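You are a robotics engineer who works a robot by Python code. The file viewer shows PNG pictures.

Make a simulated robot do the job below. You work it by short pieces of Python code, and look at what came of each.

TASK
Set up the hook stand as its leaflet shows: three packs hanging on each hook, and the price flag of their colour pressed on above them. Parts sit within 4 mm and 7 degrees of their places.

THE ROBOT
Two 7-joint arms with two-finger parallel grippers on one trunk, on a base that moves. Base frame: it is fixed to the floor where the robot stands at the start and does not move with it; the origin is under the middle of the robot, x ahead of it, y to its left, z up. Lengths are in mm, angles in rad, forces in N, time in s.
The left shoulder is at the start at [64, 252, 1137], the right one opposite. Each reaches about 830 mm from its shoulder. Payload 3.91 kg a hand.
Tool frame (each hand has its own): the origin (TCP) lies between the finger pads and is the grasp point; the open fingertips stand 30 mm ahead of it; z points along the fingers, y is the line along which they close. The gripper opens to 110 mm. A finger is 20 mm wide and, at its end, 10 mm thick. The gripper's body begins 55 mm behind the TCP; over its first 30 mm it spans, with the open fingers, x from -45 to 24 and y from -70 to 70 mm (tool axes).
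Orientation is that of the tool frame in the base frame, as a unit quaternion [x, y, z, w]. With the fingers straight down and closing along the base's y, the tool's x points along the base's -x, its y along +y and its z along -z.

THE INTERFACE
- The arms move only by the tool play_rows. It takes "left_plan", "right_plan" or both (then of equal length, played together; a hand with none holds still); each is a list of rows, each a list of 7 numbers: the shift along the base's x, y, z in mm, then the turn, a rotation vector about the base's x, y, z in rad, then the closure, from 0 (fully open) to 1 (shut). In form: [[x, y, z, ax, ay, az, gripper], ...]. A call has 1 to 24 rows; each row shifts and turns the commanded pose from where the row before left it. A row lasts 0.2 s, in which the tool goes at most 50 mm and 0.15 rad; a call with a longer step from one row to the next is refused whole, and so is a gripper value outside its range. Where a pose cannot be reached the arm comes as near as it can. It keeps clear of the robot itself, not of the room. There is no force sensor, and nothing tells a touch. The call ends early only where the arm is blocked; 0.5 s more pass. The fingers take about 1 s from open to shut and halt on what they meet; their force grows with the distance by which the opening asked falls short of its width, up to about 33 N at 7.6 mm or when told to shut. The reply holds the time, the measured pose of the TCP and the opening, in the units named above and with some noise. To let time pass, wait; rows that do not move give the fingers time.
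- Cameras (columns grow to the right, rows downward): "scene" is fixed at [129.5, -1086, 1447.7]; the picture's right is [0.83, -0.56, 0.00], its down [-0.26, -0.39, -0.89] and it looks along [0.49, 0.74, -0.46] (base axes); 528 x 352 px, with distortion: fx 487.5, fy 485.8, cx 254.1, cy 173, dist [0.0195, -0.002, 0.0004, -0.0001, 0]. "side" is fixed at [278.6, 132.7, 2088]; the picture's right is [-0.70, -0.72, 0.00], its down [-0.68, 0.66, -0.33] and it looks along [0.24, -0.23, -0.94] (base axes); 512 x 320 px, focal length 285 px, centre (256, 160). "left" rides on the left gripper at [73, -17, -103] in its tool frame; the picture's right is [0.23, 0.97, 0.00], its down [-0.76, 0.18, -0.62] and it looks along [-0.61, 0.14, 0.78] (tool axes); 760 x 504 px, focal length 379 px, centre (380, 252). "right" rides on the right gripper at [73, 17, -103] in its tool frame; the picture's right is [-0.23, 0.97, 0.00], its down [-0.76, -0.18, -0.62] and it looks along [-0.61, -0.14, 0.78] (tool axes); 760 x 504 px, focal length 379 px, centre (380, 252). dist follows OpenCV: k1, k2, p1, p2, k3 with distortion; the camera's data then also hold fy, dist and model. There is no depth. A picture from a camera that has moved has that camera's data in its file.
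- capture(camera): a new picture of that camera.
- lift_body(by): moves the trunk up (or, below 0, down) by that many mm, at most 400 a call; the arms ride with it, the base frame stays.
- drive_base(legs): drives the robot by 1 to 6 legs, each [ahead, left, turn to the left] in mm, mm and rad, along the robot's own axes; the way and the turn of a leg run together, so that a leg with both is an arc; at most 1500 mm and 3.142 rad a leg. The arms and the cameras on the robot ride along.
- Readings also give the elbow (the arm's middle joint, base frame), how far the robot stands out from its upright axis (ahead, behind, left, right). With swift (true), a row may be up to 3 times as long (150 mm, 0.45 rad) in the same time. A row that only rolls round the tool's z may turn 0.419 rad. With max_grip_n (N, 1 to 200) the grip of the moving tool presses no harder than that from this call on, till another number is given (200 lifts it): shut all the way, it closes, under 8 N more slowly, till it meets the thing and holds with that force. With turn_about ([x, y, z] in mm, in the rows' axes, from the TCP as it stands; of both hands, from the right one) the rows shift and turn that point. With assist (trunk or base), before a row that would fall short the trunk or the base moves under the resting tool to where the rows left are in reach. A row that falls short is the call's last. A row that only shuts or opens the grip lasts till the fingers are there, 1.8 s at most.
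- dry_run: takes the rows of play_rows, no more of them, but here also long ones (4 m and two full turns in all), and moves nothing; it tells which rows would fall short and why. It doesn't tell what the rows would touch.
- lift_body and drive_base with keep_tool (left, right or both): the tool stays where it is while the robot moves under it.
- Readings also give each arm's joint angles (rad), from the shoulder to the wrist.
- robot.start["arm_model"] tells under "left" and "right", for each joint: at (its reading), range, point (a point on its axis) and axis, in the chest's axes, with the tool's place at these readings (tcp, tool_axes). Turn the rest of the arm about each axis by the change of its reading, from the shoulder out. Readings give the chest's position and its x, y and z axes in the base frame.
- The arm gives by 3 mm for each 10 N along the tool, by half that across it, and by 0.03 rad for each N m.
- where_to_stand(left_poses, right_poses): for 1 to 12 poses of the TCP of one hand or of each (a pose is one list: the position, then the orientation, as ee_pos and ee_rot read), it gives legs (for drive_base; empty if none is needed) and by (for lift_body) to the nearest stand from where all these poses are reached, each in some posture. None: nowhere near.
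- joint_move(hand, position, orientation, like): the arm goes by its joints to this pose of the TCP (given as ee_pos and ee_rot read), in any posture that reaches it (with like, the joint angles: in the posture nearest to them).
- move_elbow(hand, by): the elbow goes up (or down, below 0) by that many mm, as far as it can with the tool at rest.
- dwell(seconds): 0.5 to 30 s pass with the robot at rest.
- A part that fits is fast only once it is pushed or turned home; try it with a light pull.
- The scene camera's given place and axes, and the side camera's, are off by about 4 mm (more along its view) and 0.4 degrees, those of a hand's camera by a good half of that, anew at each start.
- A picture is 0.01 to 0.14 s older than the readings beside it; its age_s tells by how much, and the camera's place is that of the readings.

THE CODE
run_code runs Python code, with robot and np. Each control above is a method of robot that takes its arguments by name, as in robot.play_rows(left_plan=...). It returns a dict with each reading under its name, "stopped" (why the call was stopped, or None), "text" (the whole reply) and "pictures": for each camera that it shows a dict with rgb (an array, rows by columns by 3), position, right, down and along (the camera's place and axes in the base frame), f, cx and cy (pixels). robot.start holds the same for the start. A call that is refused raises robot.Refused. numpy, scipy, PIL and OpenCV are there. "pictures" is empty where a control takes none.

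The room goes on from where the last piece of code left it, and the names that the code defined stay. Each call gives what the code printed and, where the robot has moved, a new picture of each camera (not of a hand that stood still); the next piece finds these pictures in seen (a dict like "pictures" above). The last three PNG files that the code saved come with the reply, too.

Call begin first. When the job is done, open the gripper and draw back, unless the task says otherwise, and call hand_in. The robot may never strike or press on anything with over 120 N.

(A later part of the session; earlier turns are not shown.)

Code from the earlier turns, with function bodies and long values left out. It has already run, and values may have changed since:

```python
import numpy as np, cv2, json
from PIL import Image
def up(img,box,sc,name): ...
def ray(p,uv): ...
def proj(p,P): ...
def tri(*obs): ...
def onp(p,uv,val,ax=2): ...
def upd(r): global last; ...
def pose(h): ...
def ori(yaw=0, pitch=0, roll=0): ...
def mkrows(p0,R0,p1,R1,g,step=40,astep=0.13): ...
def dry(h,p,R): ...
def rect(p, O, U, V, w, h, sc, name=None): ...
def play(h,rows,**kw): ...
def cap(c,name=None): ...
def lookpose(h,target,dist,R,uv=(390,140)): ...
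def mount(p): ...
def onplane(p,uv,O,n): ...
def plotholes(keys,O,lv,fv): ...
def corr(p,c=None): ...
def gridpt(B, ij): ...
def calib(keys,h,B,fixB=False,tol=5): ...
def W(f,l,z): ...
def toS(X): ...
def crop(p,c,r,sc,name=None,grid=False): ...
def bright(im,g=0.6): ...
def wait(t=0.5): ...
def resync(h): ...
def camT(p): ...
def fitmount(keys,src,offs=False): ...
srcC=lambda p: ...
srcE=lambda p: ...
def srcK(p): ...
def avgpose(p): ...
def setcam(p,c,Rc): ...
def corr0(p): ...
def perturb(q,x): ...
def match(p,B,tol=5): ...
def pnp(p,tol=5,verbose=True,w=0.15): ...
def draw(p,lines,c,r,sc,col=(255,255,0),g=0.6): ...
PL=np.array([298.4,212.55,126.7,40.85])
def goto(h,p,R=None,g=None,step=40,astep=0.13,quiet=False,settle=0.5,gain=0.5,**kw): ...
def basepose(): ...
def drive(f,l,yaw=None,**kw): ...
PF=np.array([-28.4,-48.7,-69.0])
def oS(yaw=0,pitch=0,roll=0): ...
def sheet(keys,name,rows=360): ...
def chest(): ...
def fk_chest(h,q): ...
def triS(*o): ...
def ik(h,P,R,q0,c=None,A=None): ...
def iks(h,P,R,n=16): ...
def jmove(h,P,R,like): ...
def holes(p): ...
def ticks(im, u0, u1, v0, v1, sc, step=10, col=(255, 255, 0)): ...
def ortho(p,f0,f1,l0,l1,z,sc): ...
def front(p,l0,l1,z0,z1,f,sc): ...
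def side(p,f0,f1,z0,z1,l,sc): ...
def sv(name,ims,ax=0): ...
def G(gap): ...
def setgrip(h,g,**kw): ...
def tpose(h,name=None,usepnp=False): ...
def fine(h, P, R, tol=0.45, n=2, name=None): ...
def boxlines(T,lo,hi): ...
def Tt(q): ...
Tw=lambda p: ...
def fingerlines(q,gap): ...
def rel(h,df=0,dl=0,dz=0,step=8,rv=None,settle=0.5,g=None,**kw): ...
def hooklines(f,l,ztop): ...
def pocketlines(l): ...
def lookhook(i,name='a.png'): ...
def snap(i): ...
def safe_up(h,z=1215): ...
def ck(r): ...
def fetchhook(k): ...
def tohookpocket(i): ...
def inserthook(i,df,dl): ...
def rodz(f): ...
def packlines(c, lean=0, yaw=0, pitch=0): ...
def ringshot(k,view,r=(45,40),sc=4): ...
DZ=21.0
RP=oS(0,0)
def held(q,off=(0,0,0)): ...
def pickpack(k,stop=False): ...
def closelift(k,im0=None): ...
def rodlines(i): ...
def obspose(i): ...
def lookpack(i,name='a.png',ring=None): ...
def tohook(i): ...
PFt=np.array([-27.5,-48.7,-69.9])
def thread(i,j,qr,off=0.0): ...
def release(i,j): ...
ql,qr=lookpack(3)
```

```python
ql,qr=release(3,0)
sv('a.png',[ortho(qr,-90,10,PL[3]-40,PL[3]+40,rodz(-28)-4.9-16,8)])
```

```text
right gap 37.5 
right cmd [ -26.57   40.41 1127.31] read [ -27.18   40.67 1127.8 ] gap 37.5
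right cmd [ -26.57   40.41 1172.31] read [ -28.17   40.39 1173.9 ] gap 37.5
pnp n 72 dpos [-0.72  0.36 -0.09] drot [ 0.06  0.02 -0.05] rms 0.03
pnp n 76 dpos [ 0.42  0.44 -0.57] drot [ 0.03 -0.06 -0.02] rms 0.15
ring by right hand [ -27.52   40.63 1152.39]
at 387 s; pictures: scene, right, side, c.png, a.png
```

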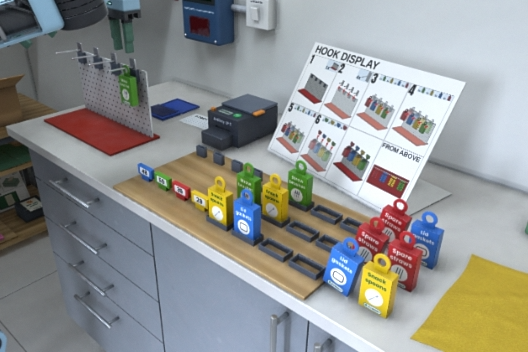

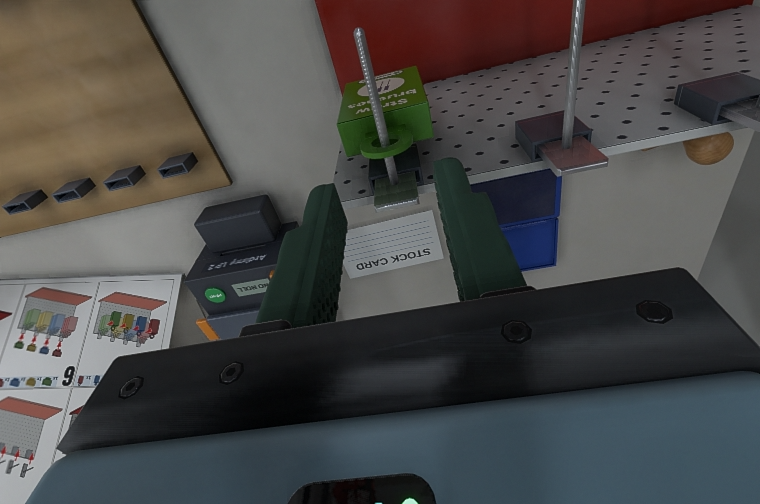

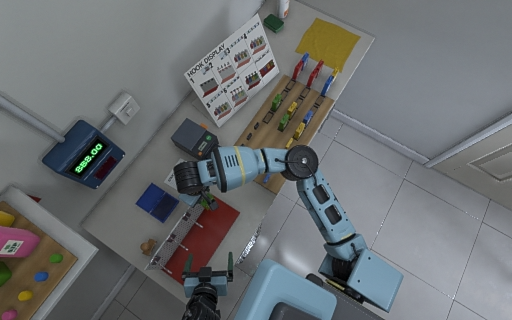

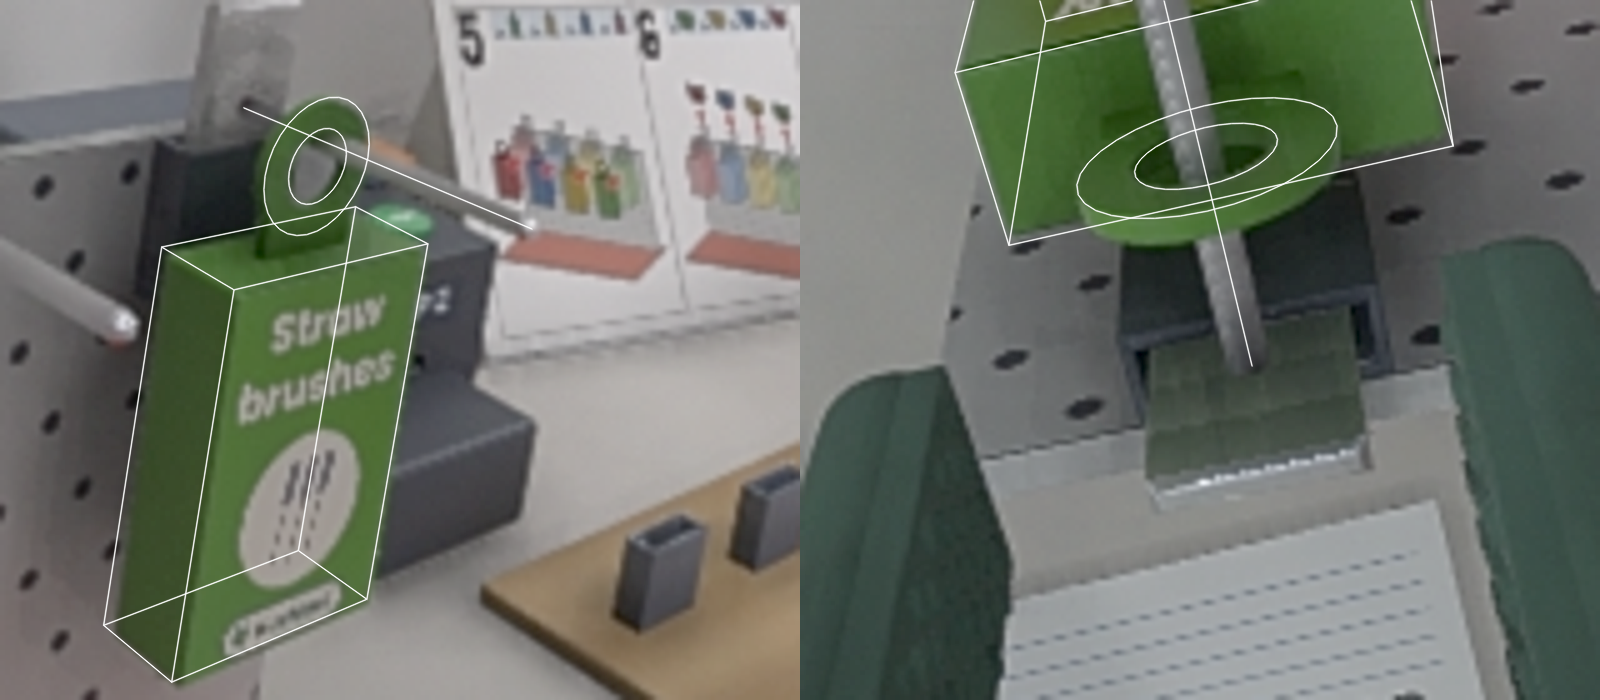

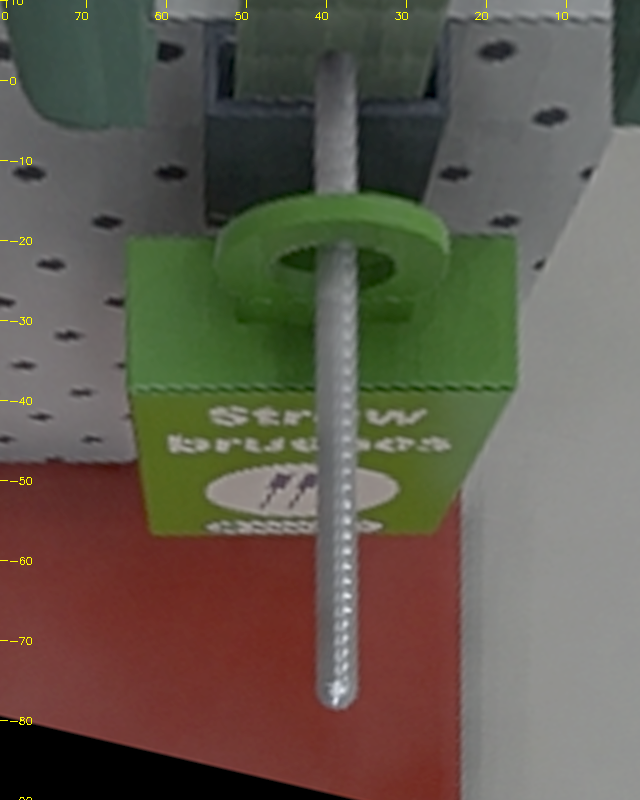

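```python
PFt=np.array([-28.0,-48.6,-69.2])
def edgeoff(q,show=False):
    # where the held pack's top front edge lies along the tool's x; also the pack's yaw in the hand
    t,R=q['T']; out=[]
    for y0 in(-12,4):
        im=rect(q,t+R.apply([3,y0,DZ+16]),R.apply([0,1,0]),R.apply([1,0,0]),8,13,10).astype(np.float32)
        pr=cv2.GaussianBlur(im.mean(1)[:,None,:],(1,0),2)[:,0]
        g=np.linalg.norm(np.gradient(pr,axis=0),axis=1); w=np.clip(g-0.5*g.max(),0,None)
        out.append(3+(w*np.arange(len(w))).sum()/w.sum()/10)
    print('front edge at',np.round(out,2))
    return -(np.mean(out)-9.5)
def outline(i,j):
    qr=tpose('right',None,True); ql=tpose('left',None,True)
    A=ortho(qr,-90,5,PL[i]-40,PL[i]+40,rodz(PF[j])-4.9-16,7)
    for jj in range(j+1):
        f=PF[jj]; cv2.rectangle(A,(int((40-24.6)*7),int((5-f-9.6)*7)),(int((40+24.6)*7),int((5-f+9.6)*7)),(255,255,255),1)
    L=sum([packlines([PF[jj],PL[i],rodz(PF[jj])-4.9])[:6] for jj in range(j+1)],[])
    Bm=draw(ql,L,proj(ql,W(-50,PL[i],1062)),(60,83),4,col=(255,255,255),g=0.7)[::-1,::-1]
    n=min(len(A),len(Bm)); sv('c.png',[A[:n],Bm[:n]],1)
def release(i,j):
    setgrip('right',G(38))
    rel('right',0,0,12,step=6,settle=0)
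    rel('right',0,0,45,step=15,settle=1.0)
    outline(i,j)
def hang(k,i,j):
    pickpack(k)
    ql,qr=tohook(i)
    off=edgeoff(qr); print('off',off)
    if abs(off)>3.5: raise RuntimeError('pack sits oddly')
    thread(i,j,qr,off); release(i,j)
hang('y1',2,0)
```

```text
base [-565.27 -306.84   14.67] out [586.0, 280.0, 429.0, 481.0]
fine right [ -82.36 -510.66 1054.24] ang [-0.08 -0.12 -0.03] iters 1
fine right [ -82.9  -511.14 1019.79] ang [-0.08 -0.13 -0.01] iters 1
right gap 25.4 
right cmd [ -82.85 -510.72 1039.24] read [ -82.4  -512.77 1037.8 ] gap 25.4
right cmd [ -82.85 -510.72 1144.24] read [ -83.24 -513.29 1141.8 ] gap 25.4
gap 25.4
base [-558.13  320.54   12.66] out [456.0, 280.0, 429.0, 543.0]
pnp n 92 dpos [ 0.32  1.19 -0.84] drot [ 0.05  0.11 -0.  ] rms 0.04
pnp n 65 dpos [ 0.53  0.67 -0.31] drot [ 0.01  0.04 -0.05] rms 0.41
ring by right hand [ -88.19  127.59 1101.59]
front edge at [10.51 10.  ]
off -0.7539317753231547
right cmd [ -89.52  125.82 1122.83] read [ -89.19  125.21 1123.3 ] gap 25.4
right cmd [ -28.57  125.82 1120.48] read [ -27.68  125.05 1120.5 ] gap 25.4
pnp n 65 dpos [ 0.26  0.05 -0.1 ] drot [ 0.01  0.1  -0.  ] rms 0.13
ring [ -28.03  125.43 1099.11]
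right cmd [ -28.54  127.08 1115.97] read [ -28.84  126.66 1115.6 ] gap 25.4
right gap 37.4 
right cmd [ -28.54  127.08 1127.97] read [ -28.68  127.34 1128.8 ] gap 37.4
right cmd [ -28.54  127.08 1172.97] read [ -29.23  127.16 1173.1 ] gap 37.4
pnp n 72 dpos [ 0.4   0.08 -0.42] drot [-0.02  0.08 -0.02] rms 0.22
pnp n 79 dpos [ 0.34  1.4  -0.86] drot [ 0.07  0.03 -0.09] rms 0.04
at 426 s; pictures: scene, right, left, side, b.png, a.png, c.png
```

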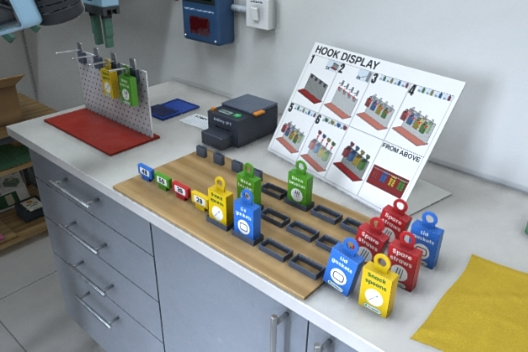

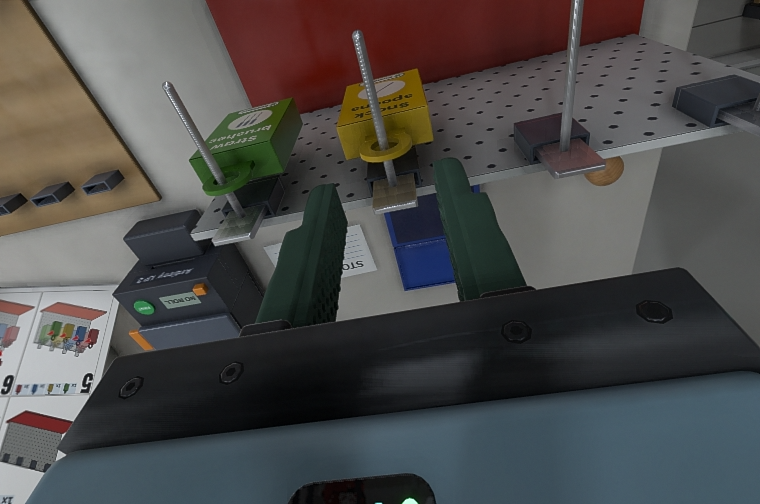

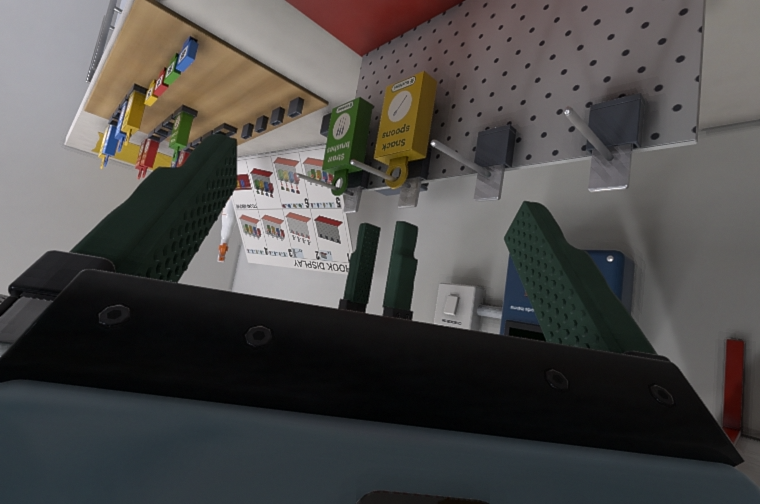

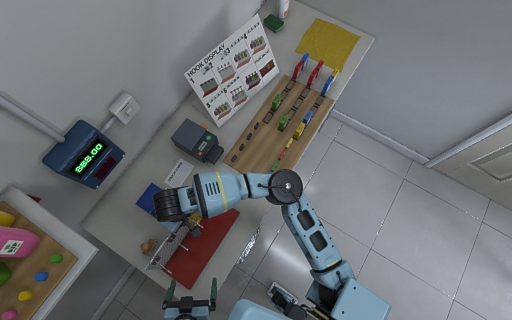

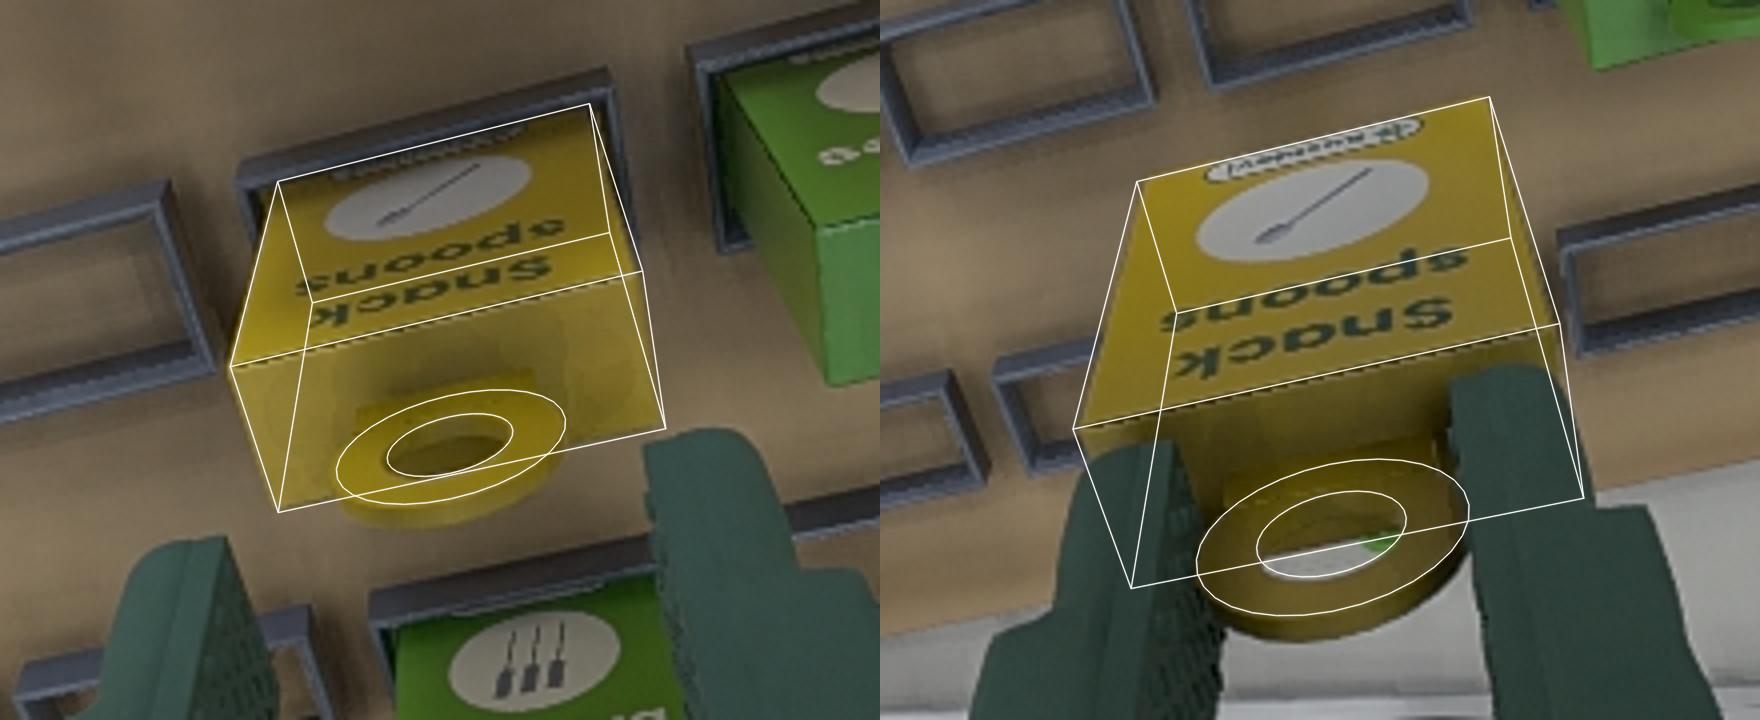

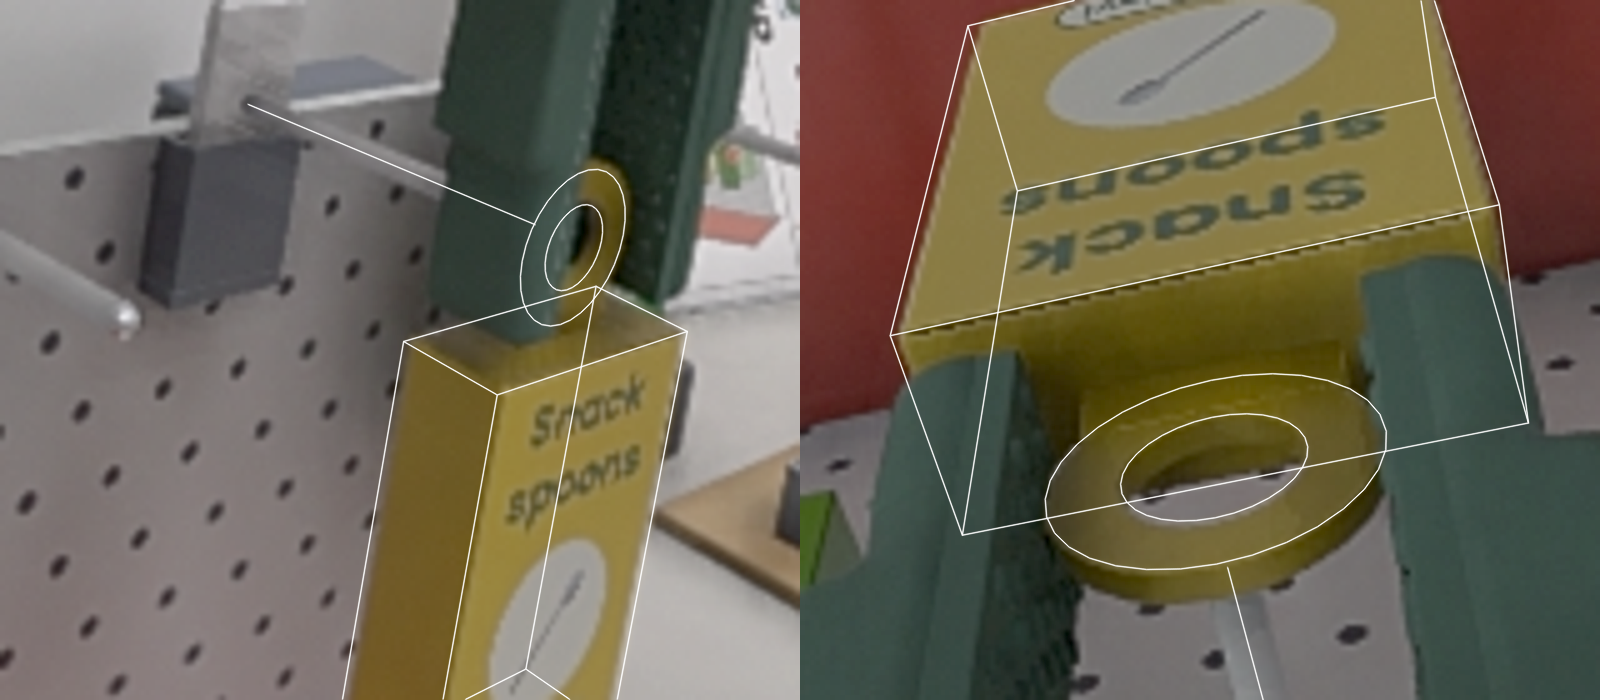

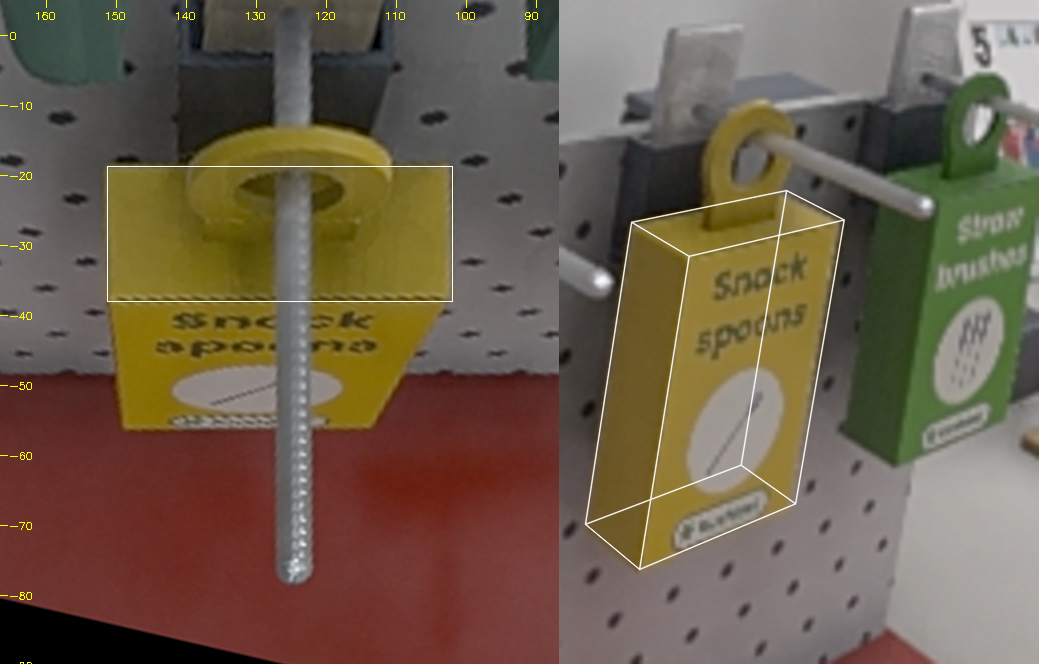

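```python
KEEP={}
SHOW={'c.png'}
def sv(name,ims,ax=0):
    im=np.concatenate(ims,ax); KEEP[name]=im
    if name in SHOW: Image.fromarray(im).save(name)
import io,contextlib
def quiet(fn,*a,**k):
    buf=io.StringIO()
    try:
        with contextlib.redirect_stdout(buf): r=fn(*a,**k)
    except Exception:
        print(buf.getvalue()); raise
    for line in buf.getvalue().split('\n'):
        if any(w in line for w in('!!','NOTE','DRIVE','ring','off','few','far','gap 25','base')) and 'cmd' not in line: print(line)
    return r
quiet(hang,'b1',1,0)
```

```text
base [-559.9  -306.27   13.18] out [583.0, 280.0, 437.0, 473.0]
right gap 25.6 
gap 25.6
base [-568.35  427.26   13.58] out [461.0, 280.0, 438.0, 534.0]
ring by right hand [ -88.46  213.   1101.95]
off -1.0222044985020062
ring [ -28.53  211.91 1099.08]
at 465 s; pictures: scene, right, left, side, c.png
```

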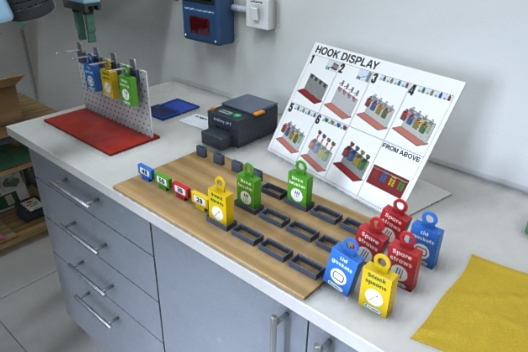

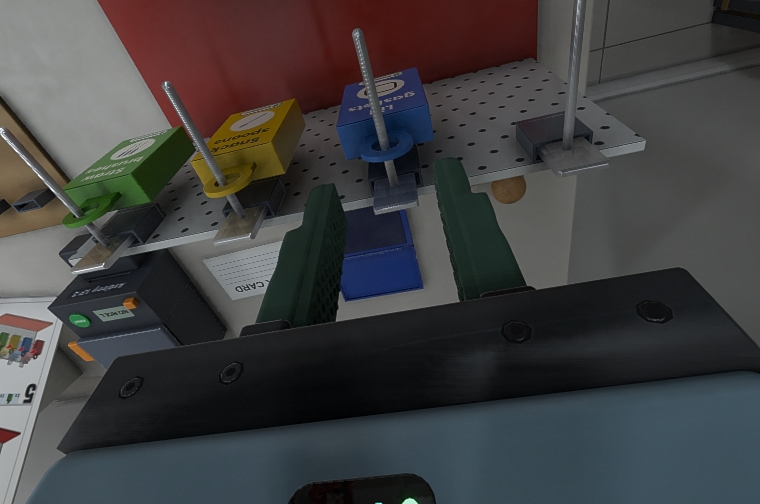

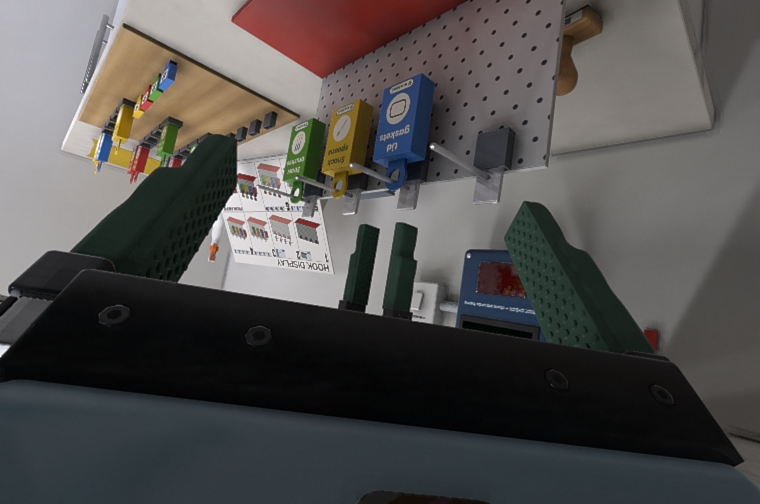

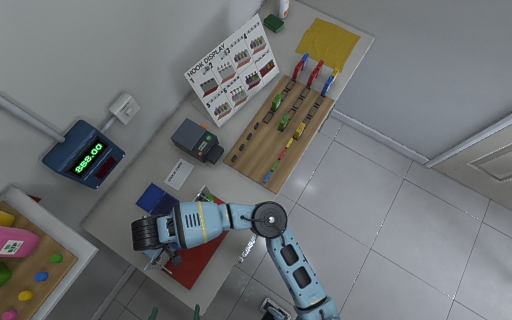

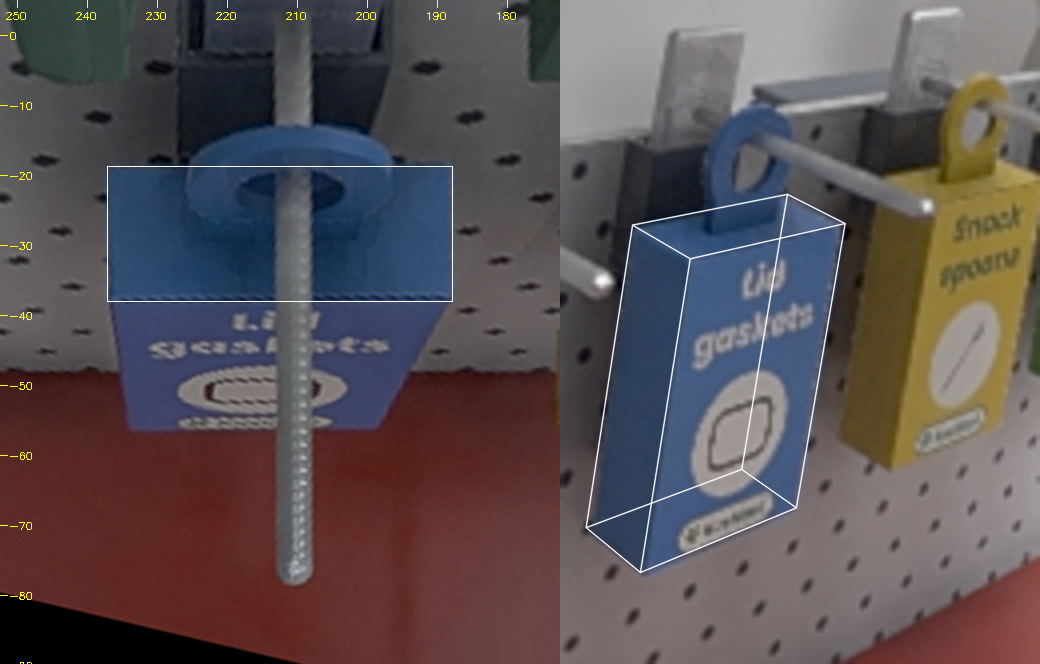

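```python
def tohook(i):
    bl=basepose()[1]
    ck(goto('right',W(-150,bl-235,1160),RP,quiet=True,step=30))
    drive(-565,min(PL[i]+200,440))
    Po,Ro=obspose(i)
    goto('left',Po,Ro,quiet=True)
    ck(goto('right',W(-125,PL[i],rodz(-80)+DZ),RP,quiet=True,step=25))
    ck(goto('right',W(-90,PL[i],rodz(-80)+DZ),RP,quiet=True,step=12))
    return lookpack(i)
quiet(pickpack,'r1',True)
Image.fromarray(KEEP['b.png'][:,880:]).resize((660,540)).save('b.png')
```

```text
base [-566.34 -416.95   13.75] out [593.0, 280.0, 414.0, 483.0]
at 480 s; pictures: scene, right, left, side, b.png
```

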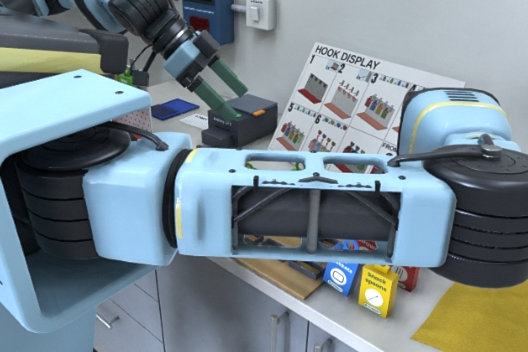

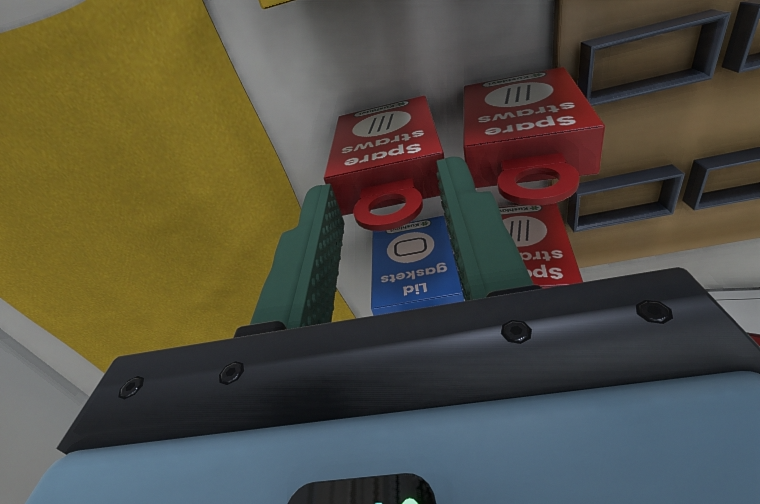

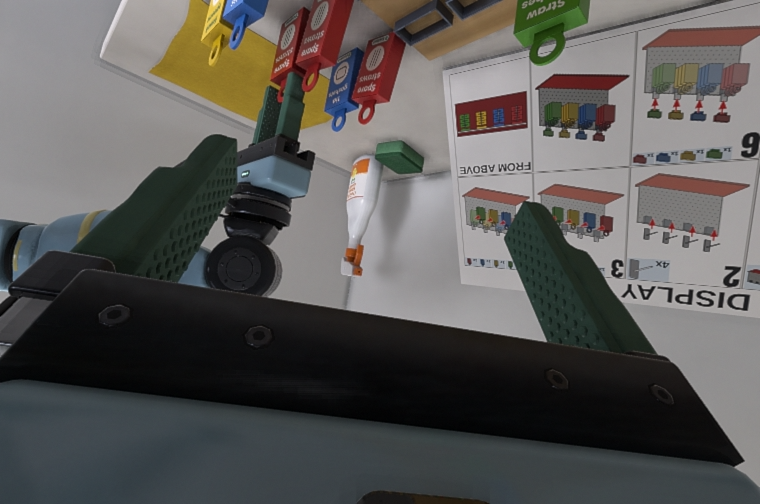

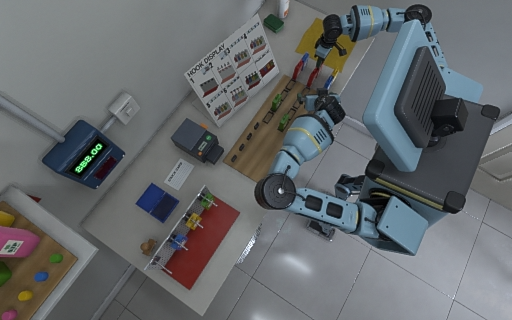

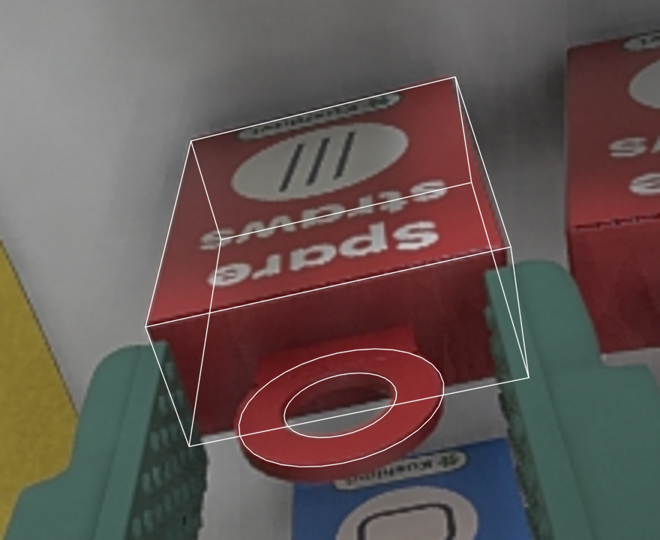

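```python
def place(i,j):
    ql,qr=tohook(i)
    off=edgeoff(qr); print('off',off)
    if abs(off)>3.5: raise RuntimeError('pack sits oddly')
    thread(i,j,qr,off); release(i,j)
quiet(closelift,'r1'); quiet(place,0,0)
```

```text
right gap 25.8 
gap 25.8
base [-561.48  447.62   14.04] out [464.0, 280.0, 414.0, 558.0]
pnp n 36 dpos [-0.42 -0.09 -0.67] drot [0.04 0.01 0.01] rms 0.04
pnp n 15 dpos [-0.05  0.81 -0.02] drot [-0.01  0.    0.01] rms 0.22
ring by right hand [ -88.86  299.   1101.73]
front edge at [13.29 13.35]
off -3.818958759834006

Traceback (most recent call last):
  File "code58", line 7, in <module>
    quiet(closelift,'r1'); quiet(place,0,0)
                           ~~~~~^^^^^^^^^^^
  File "code56", line 11, in quiet
    with contextlib.redirect_stdout(buf): r=fn(*a,**k)
                                            ~~^^^^^^^^
  File "code58", line 5, in place
    if abs(off)>3.5: raise RuntimeError('pack sits oddly')
                     ^^^^^^^^^^^^^^^^^^^^^^^^^^^^^^^^^^^^^
RuntimeError: pack sits oddly
at 499 s; pictures: scene, right, left, side
```

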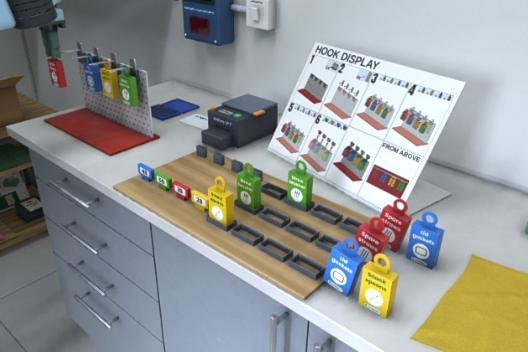

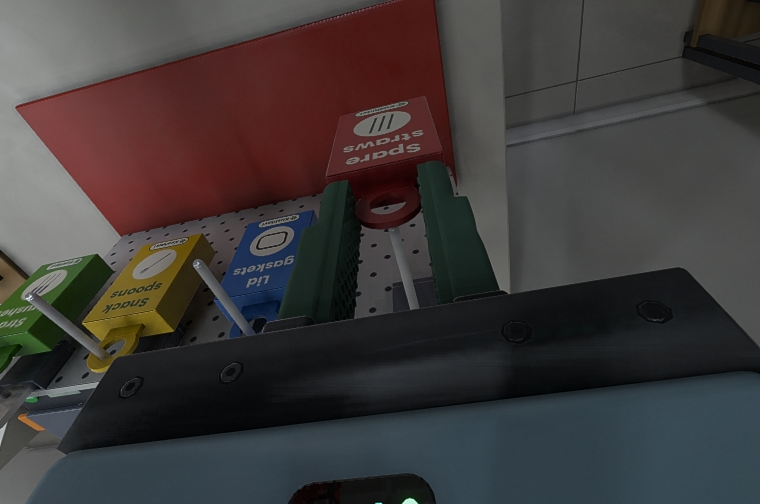

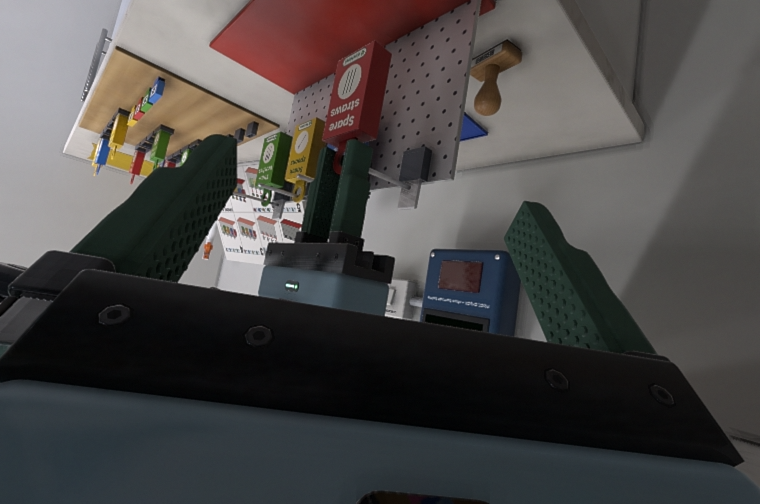

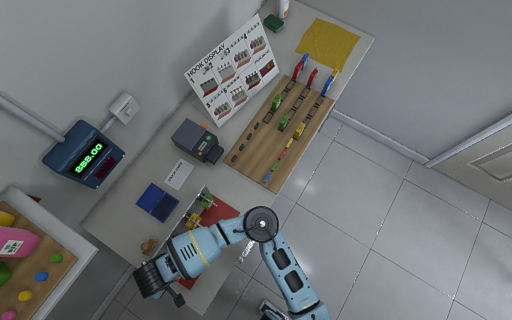

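```python
Image.fromarray(KEEP['a.png']).resize((1200,525)).save('a.png')
def edgeoff(q,show=False):
    t,R=q['T']; out=[]
    for y0 in(-21,13):
        im=rect(q,t+R.apply([6.5,y0,DZ+16]),R.apply([0,1,0]),R.apply([1,0,0]),8,6,10).astype(np.float32)
        pr=cv2.GaussianBlur(im.mean(1)[:,None,:],(1,0),2)[:,0]
        g=np.linalg.norm(np.gradient(pr,axis=0),axis=1); w=np.clip(g-0.5*g.max(),0,None)
        out.append(6.5+(w*np.arange(len(w))).sum()/w.sum()/10)
    print('off: front edge at',np.round(out,2))
    return -(np.mean(out)-9.5)
qr=tpose('right',None,True); print(edgeoff(qr))
```

```text
pnp n 14 dpos [-0.07  0.81  0.01] drot [-0.  0.  0.] rms 0.22
off: front edge at [10.2   9.84]
-0.5187343014069441
at 499 s; pictures: a.png
```

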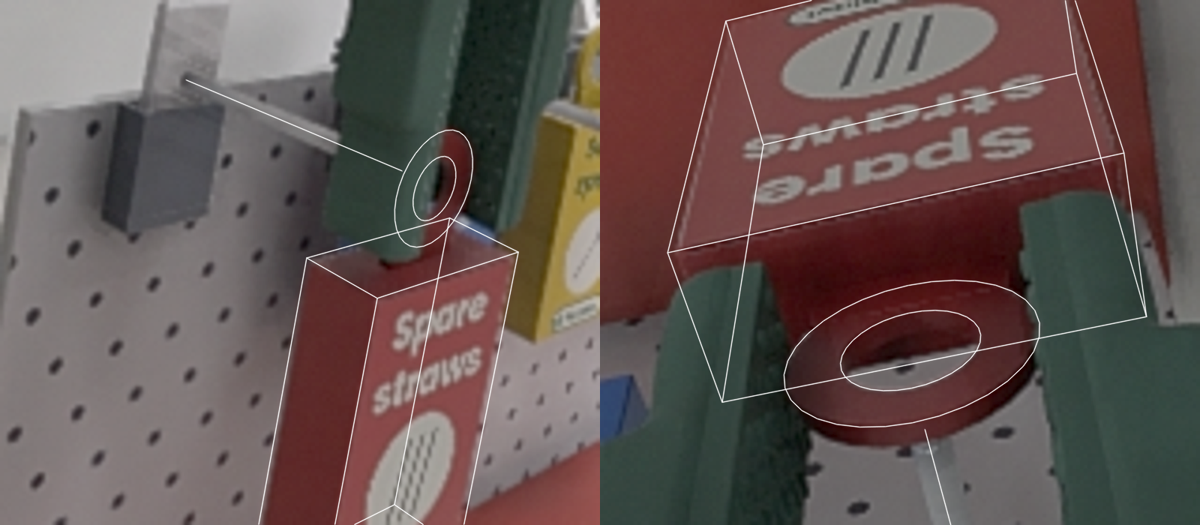

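```python
quiet(thread,0,0,qr,-0.5); quiet(release,0,0)
```

```text
few holes 4
ring [ -28.45  296.96 1100.7 ]
at 508 s; pictures: scene, right, side, c.png
```

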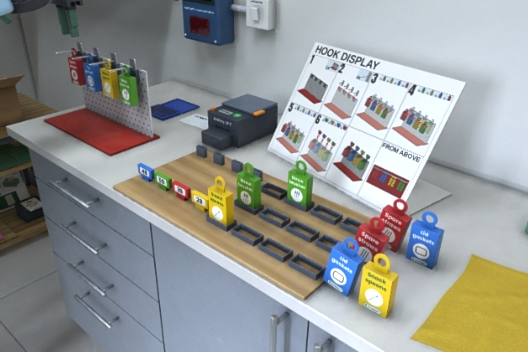

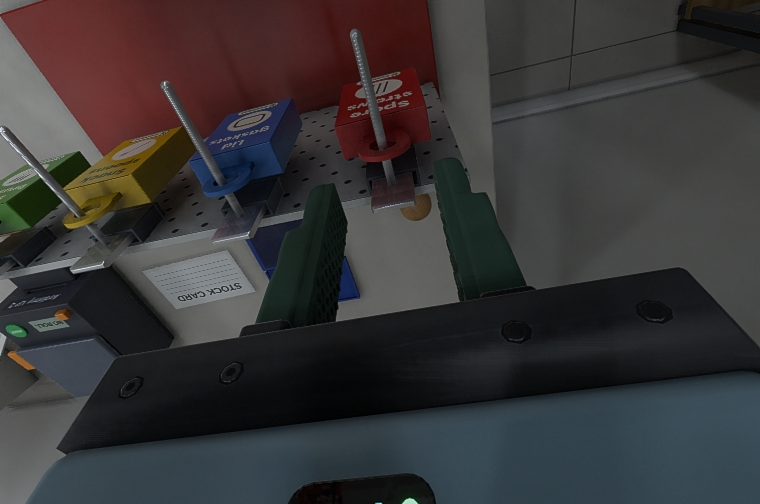

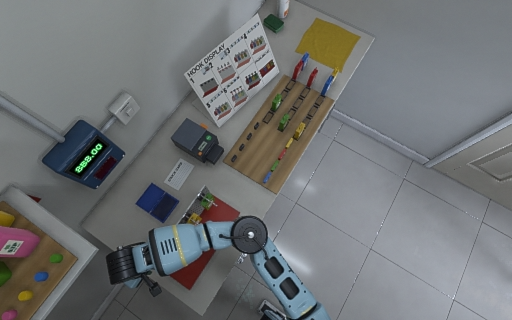

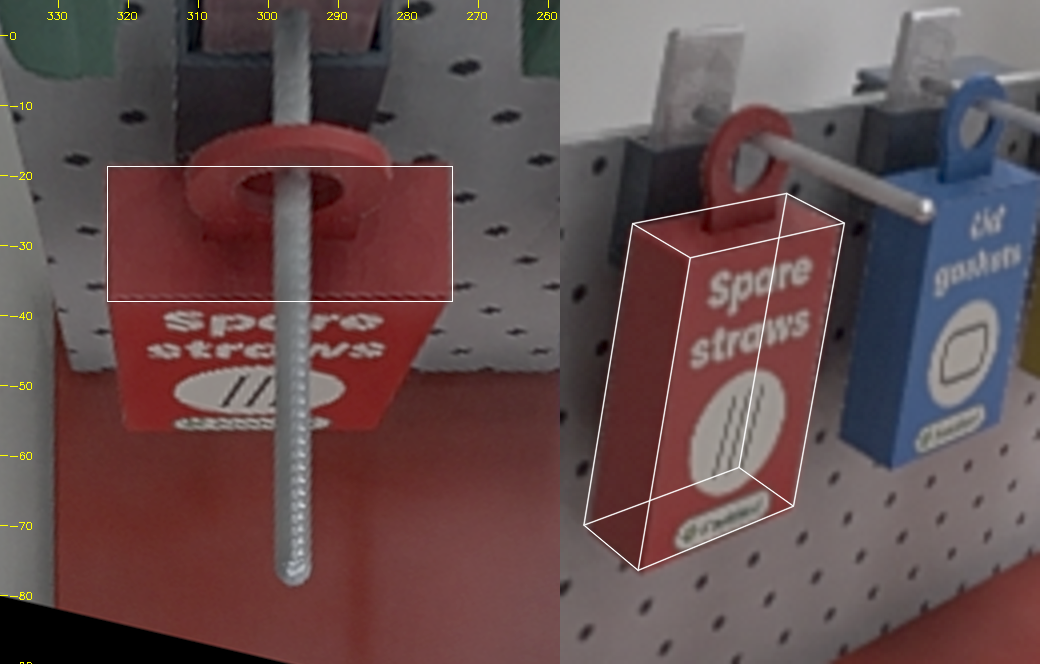

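```python
quiet(hang,'g2',3,1)
```

```text
base [-572.74 -301.48   13.69] out [586.0, 280.0, 487.0, 441.0]
right gap 25.7 
gap 25.7
base [-563.49  235.29   13.52] out [470.0, 280.0, 487.0, 556.0]
ring by right hand [ -89.84   41.47 1102.52]
off: front edge at [10.25  9.73]
off -0.4915366221571844
ring [ -49.53   40.65 1100.07]
at 548 s; pictures: scene, right, left, side, c.png
```

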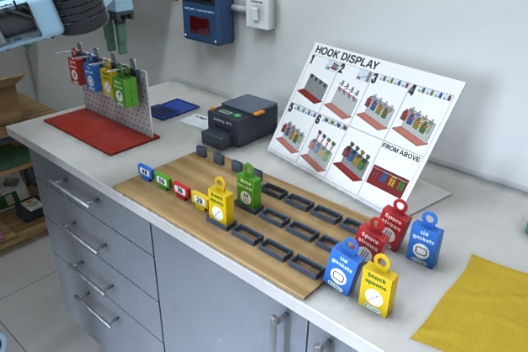

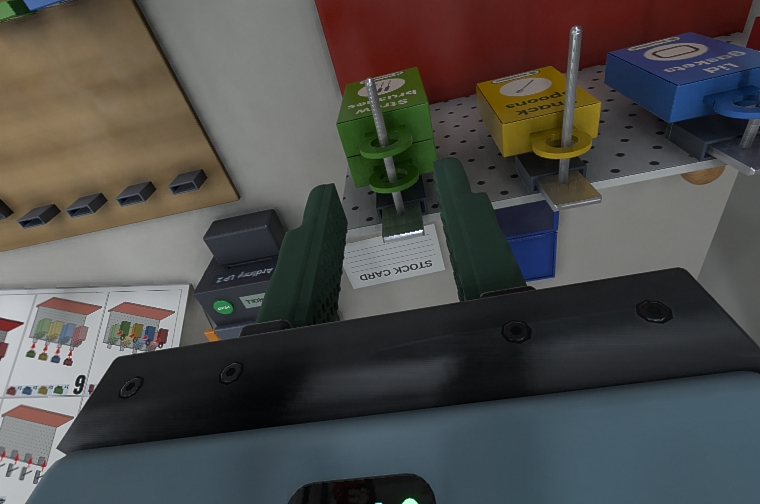

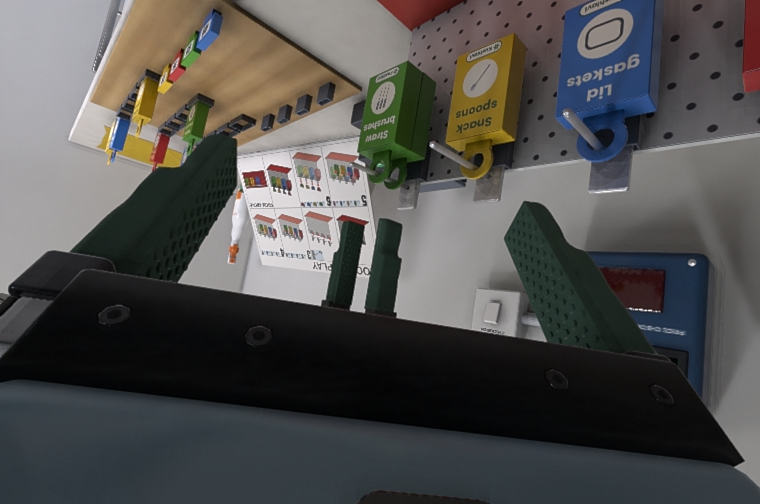

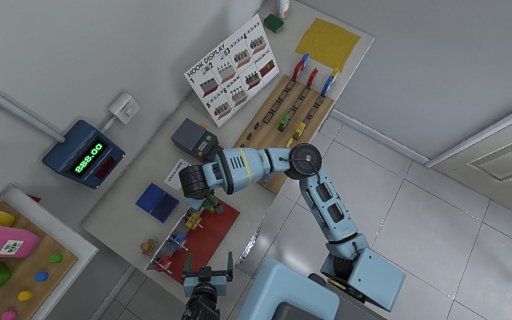

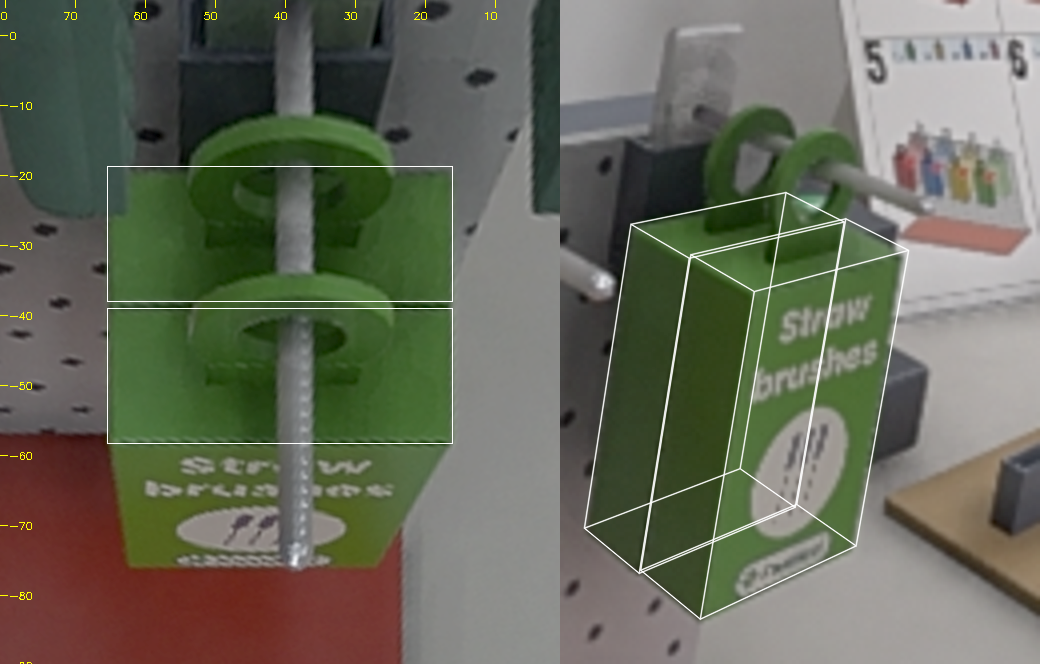

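```python
SHOW=set()
quiet(hang,'y2',2,1); A=KEEP['c.png']
quiet(hang,'b2',1,1)
n=min(A.shape[1],KEEP['c.png'].shape[1])
im=np.hstack([A,KEEP['c.png']]); Image.fromarray(im).resize((int(im.shape[1]*0.7),int(im.shape[0]*0.7))).save('c.png')
```

```text
base [-566.24 -240.95   14.21] out [568.0, 280.0, 434.0, 486.0]
right gap 25.6 
gap 25.6
base [-559.84  336.77   13.64] out [460.0, 280.0, 434.0, 560.0]
ring by right hand [ -88.66  126.14 1102.02]
off: front edge at [11.3  11.43]
off -1.8613487059408307
ring [ -48.54  126.77 1100.8 ]
base [-565.4  -419.95   13.87] out [566.0, 280.0, 422.0, 495.0]
right gap 25.8 
gap 25.8
base [-567.9   411.33   13.87] out [467.0, 280.0, 422.0, 557.0]
few holes 4
ring by right hand [ -89.49  212.91 1101.19]
off: front edge at [11.49 11.55]
off -2.018566101894656
ring [ -47.8   213.37 1103.07]
at 626 s; pictures: scene, right, left, side, c.png
```

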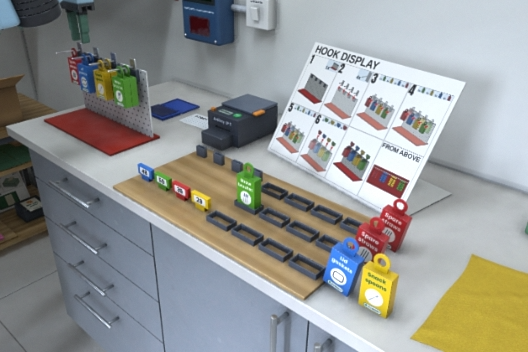

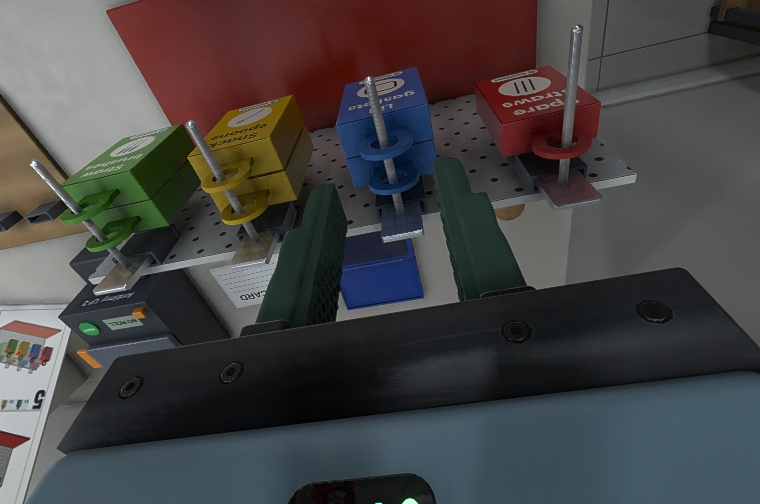

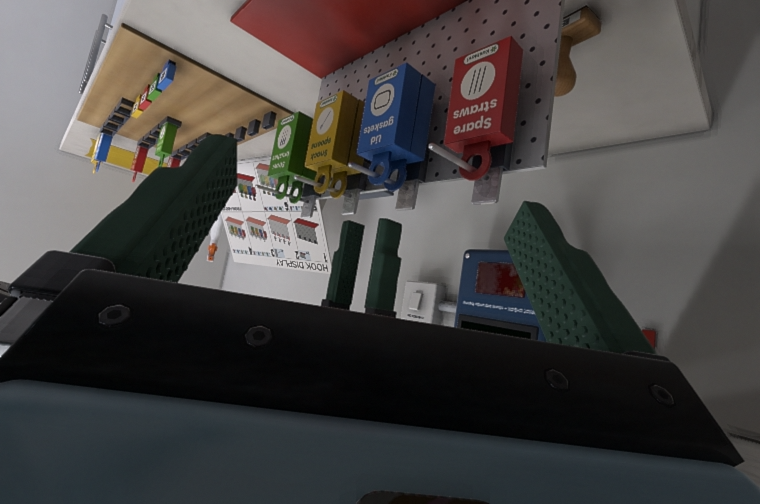

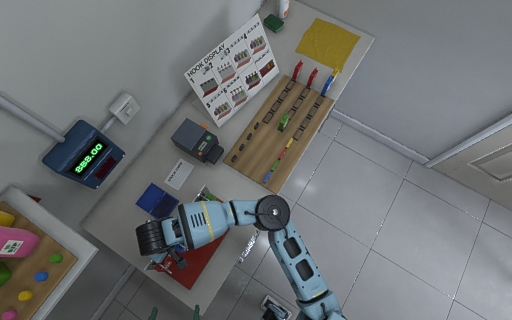

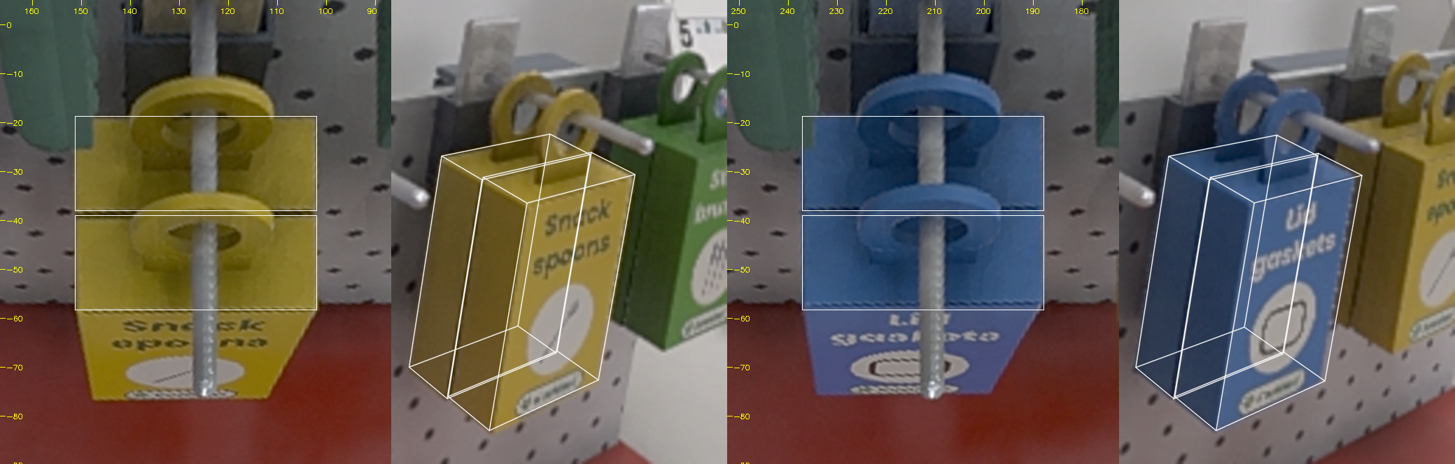

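```python
quiet(pickpack,'r3',True)
Image.fromarray(KEEP['b.png'][:,880:]).resize((660,540)).save('b.png')
```

```text
base [-562.09 -435.94   14.32] out [570.0, 280.0, 429.0, 490.0]
at 641 s; pictures: scene, right, left, side, b.png
```

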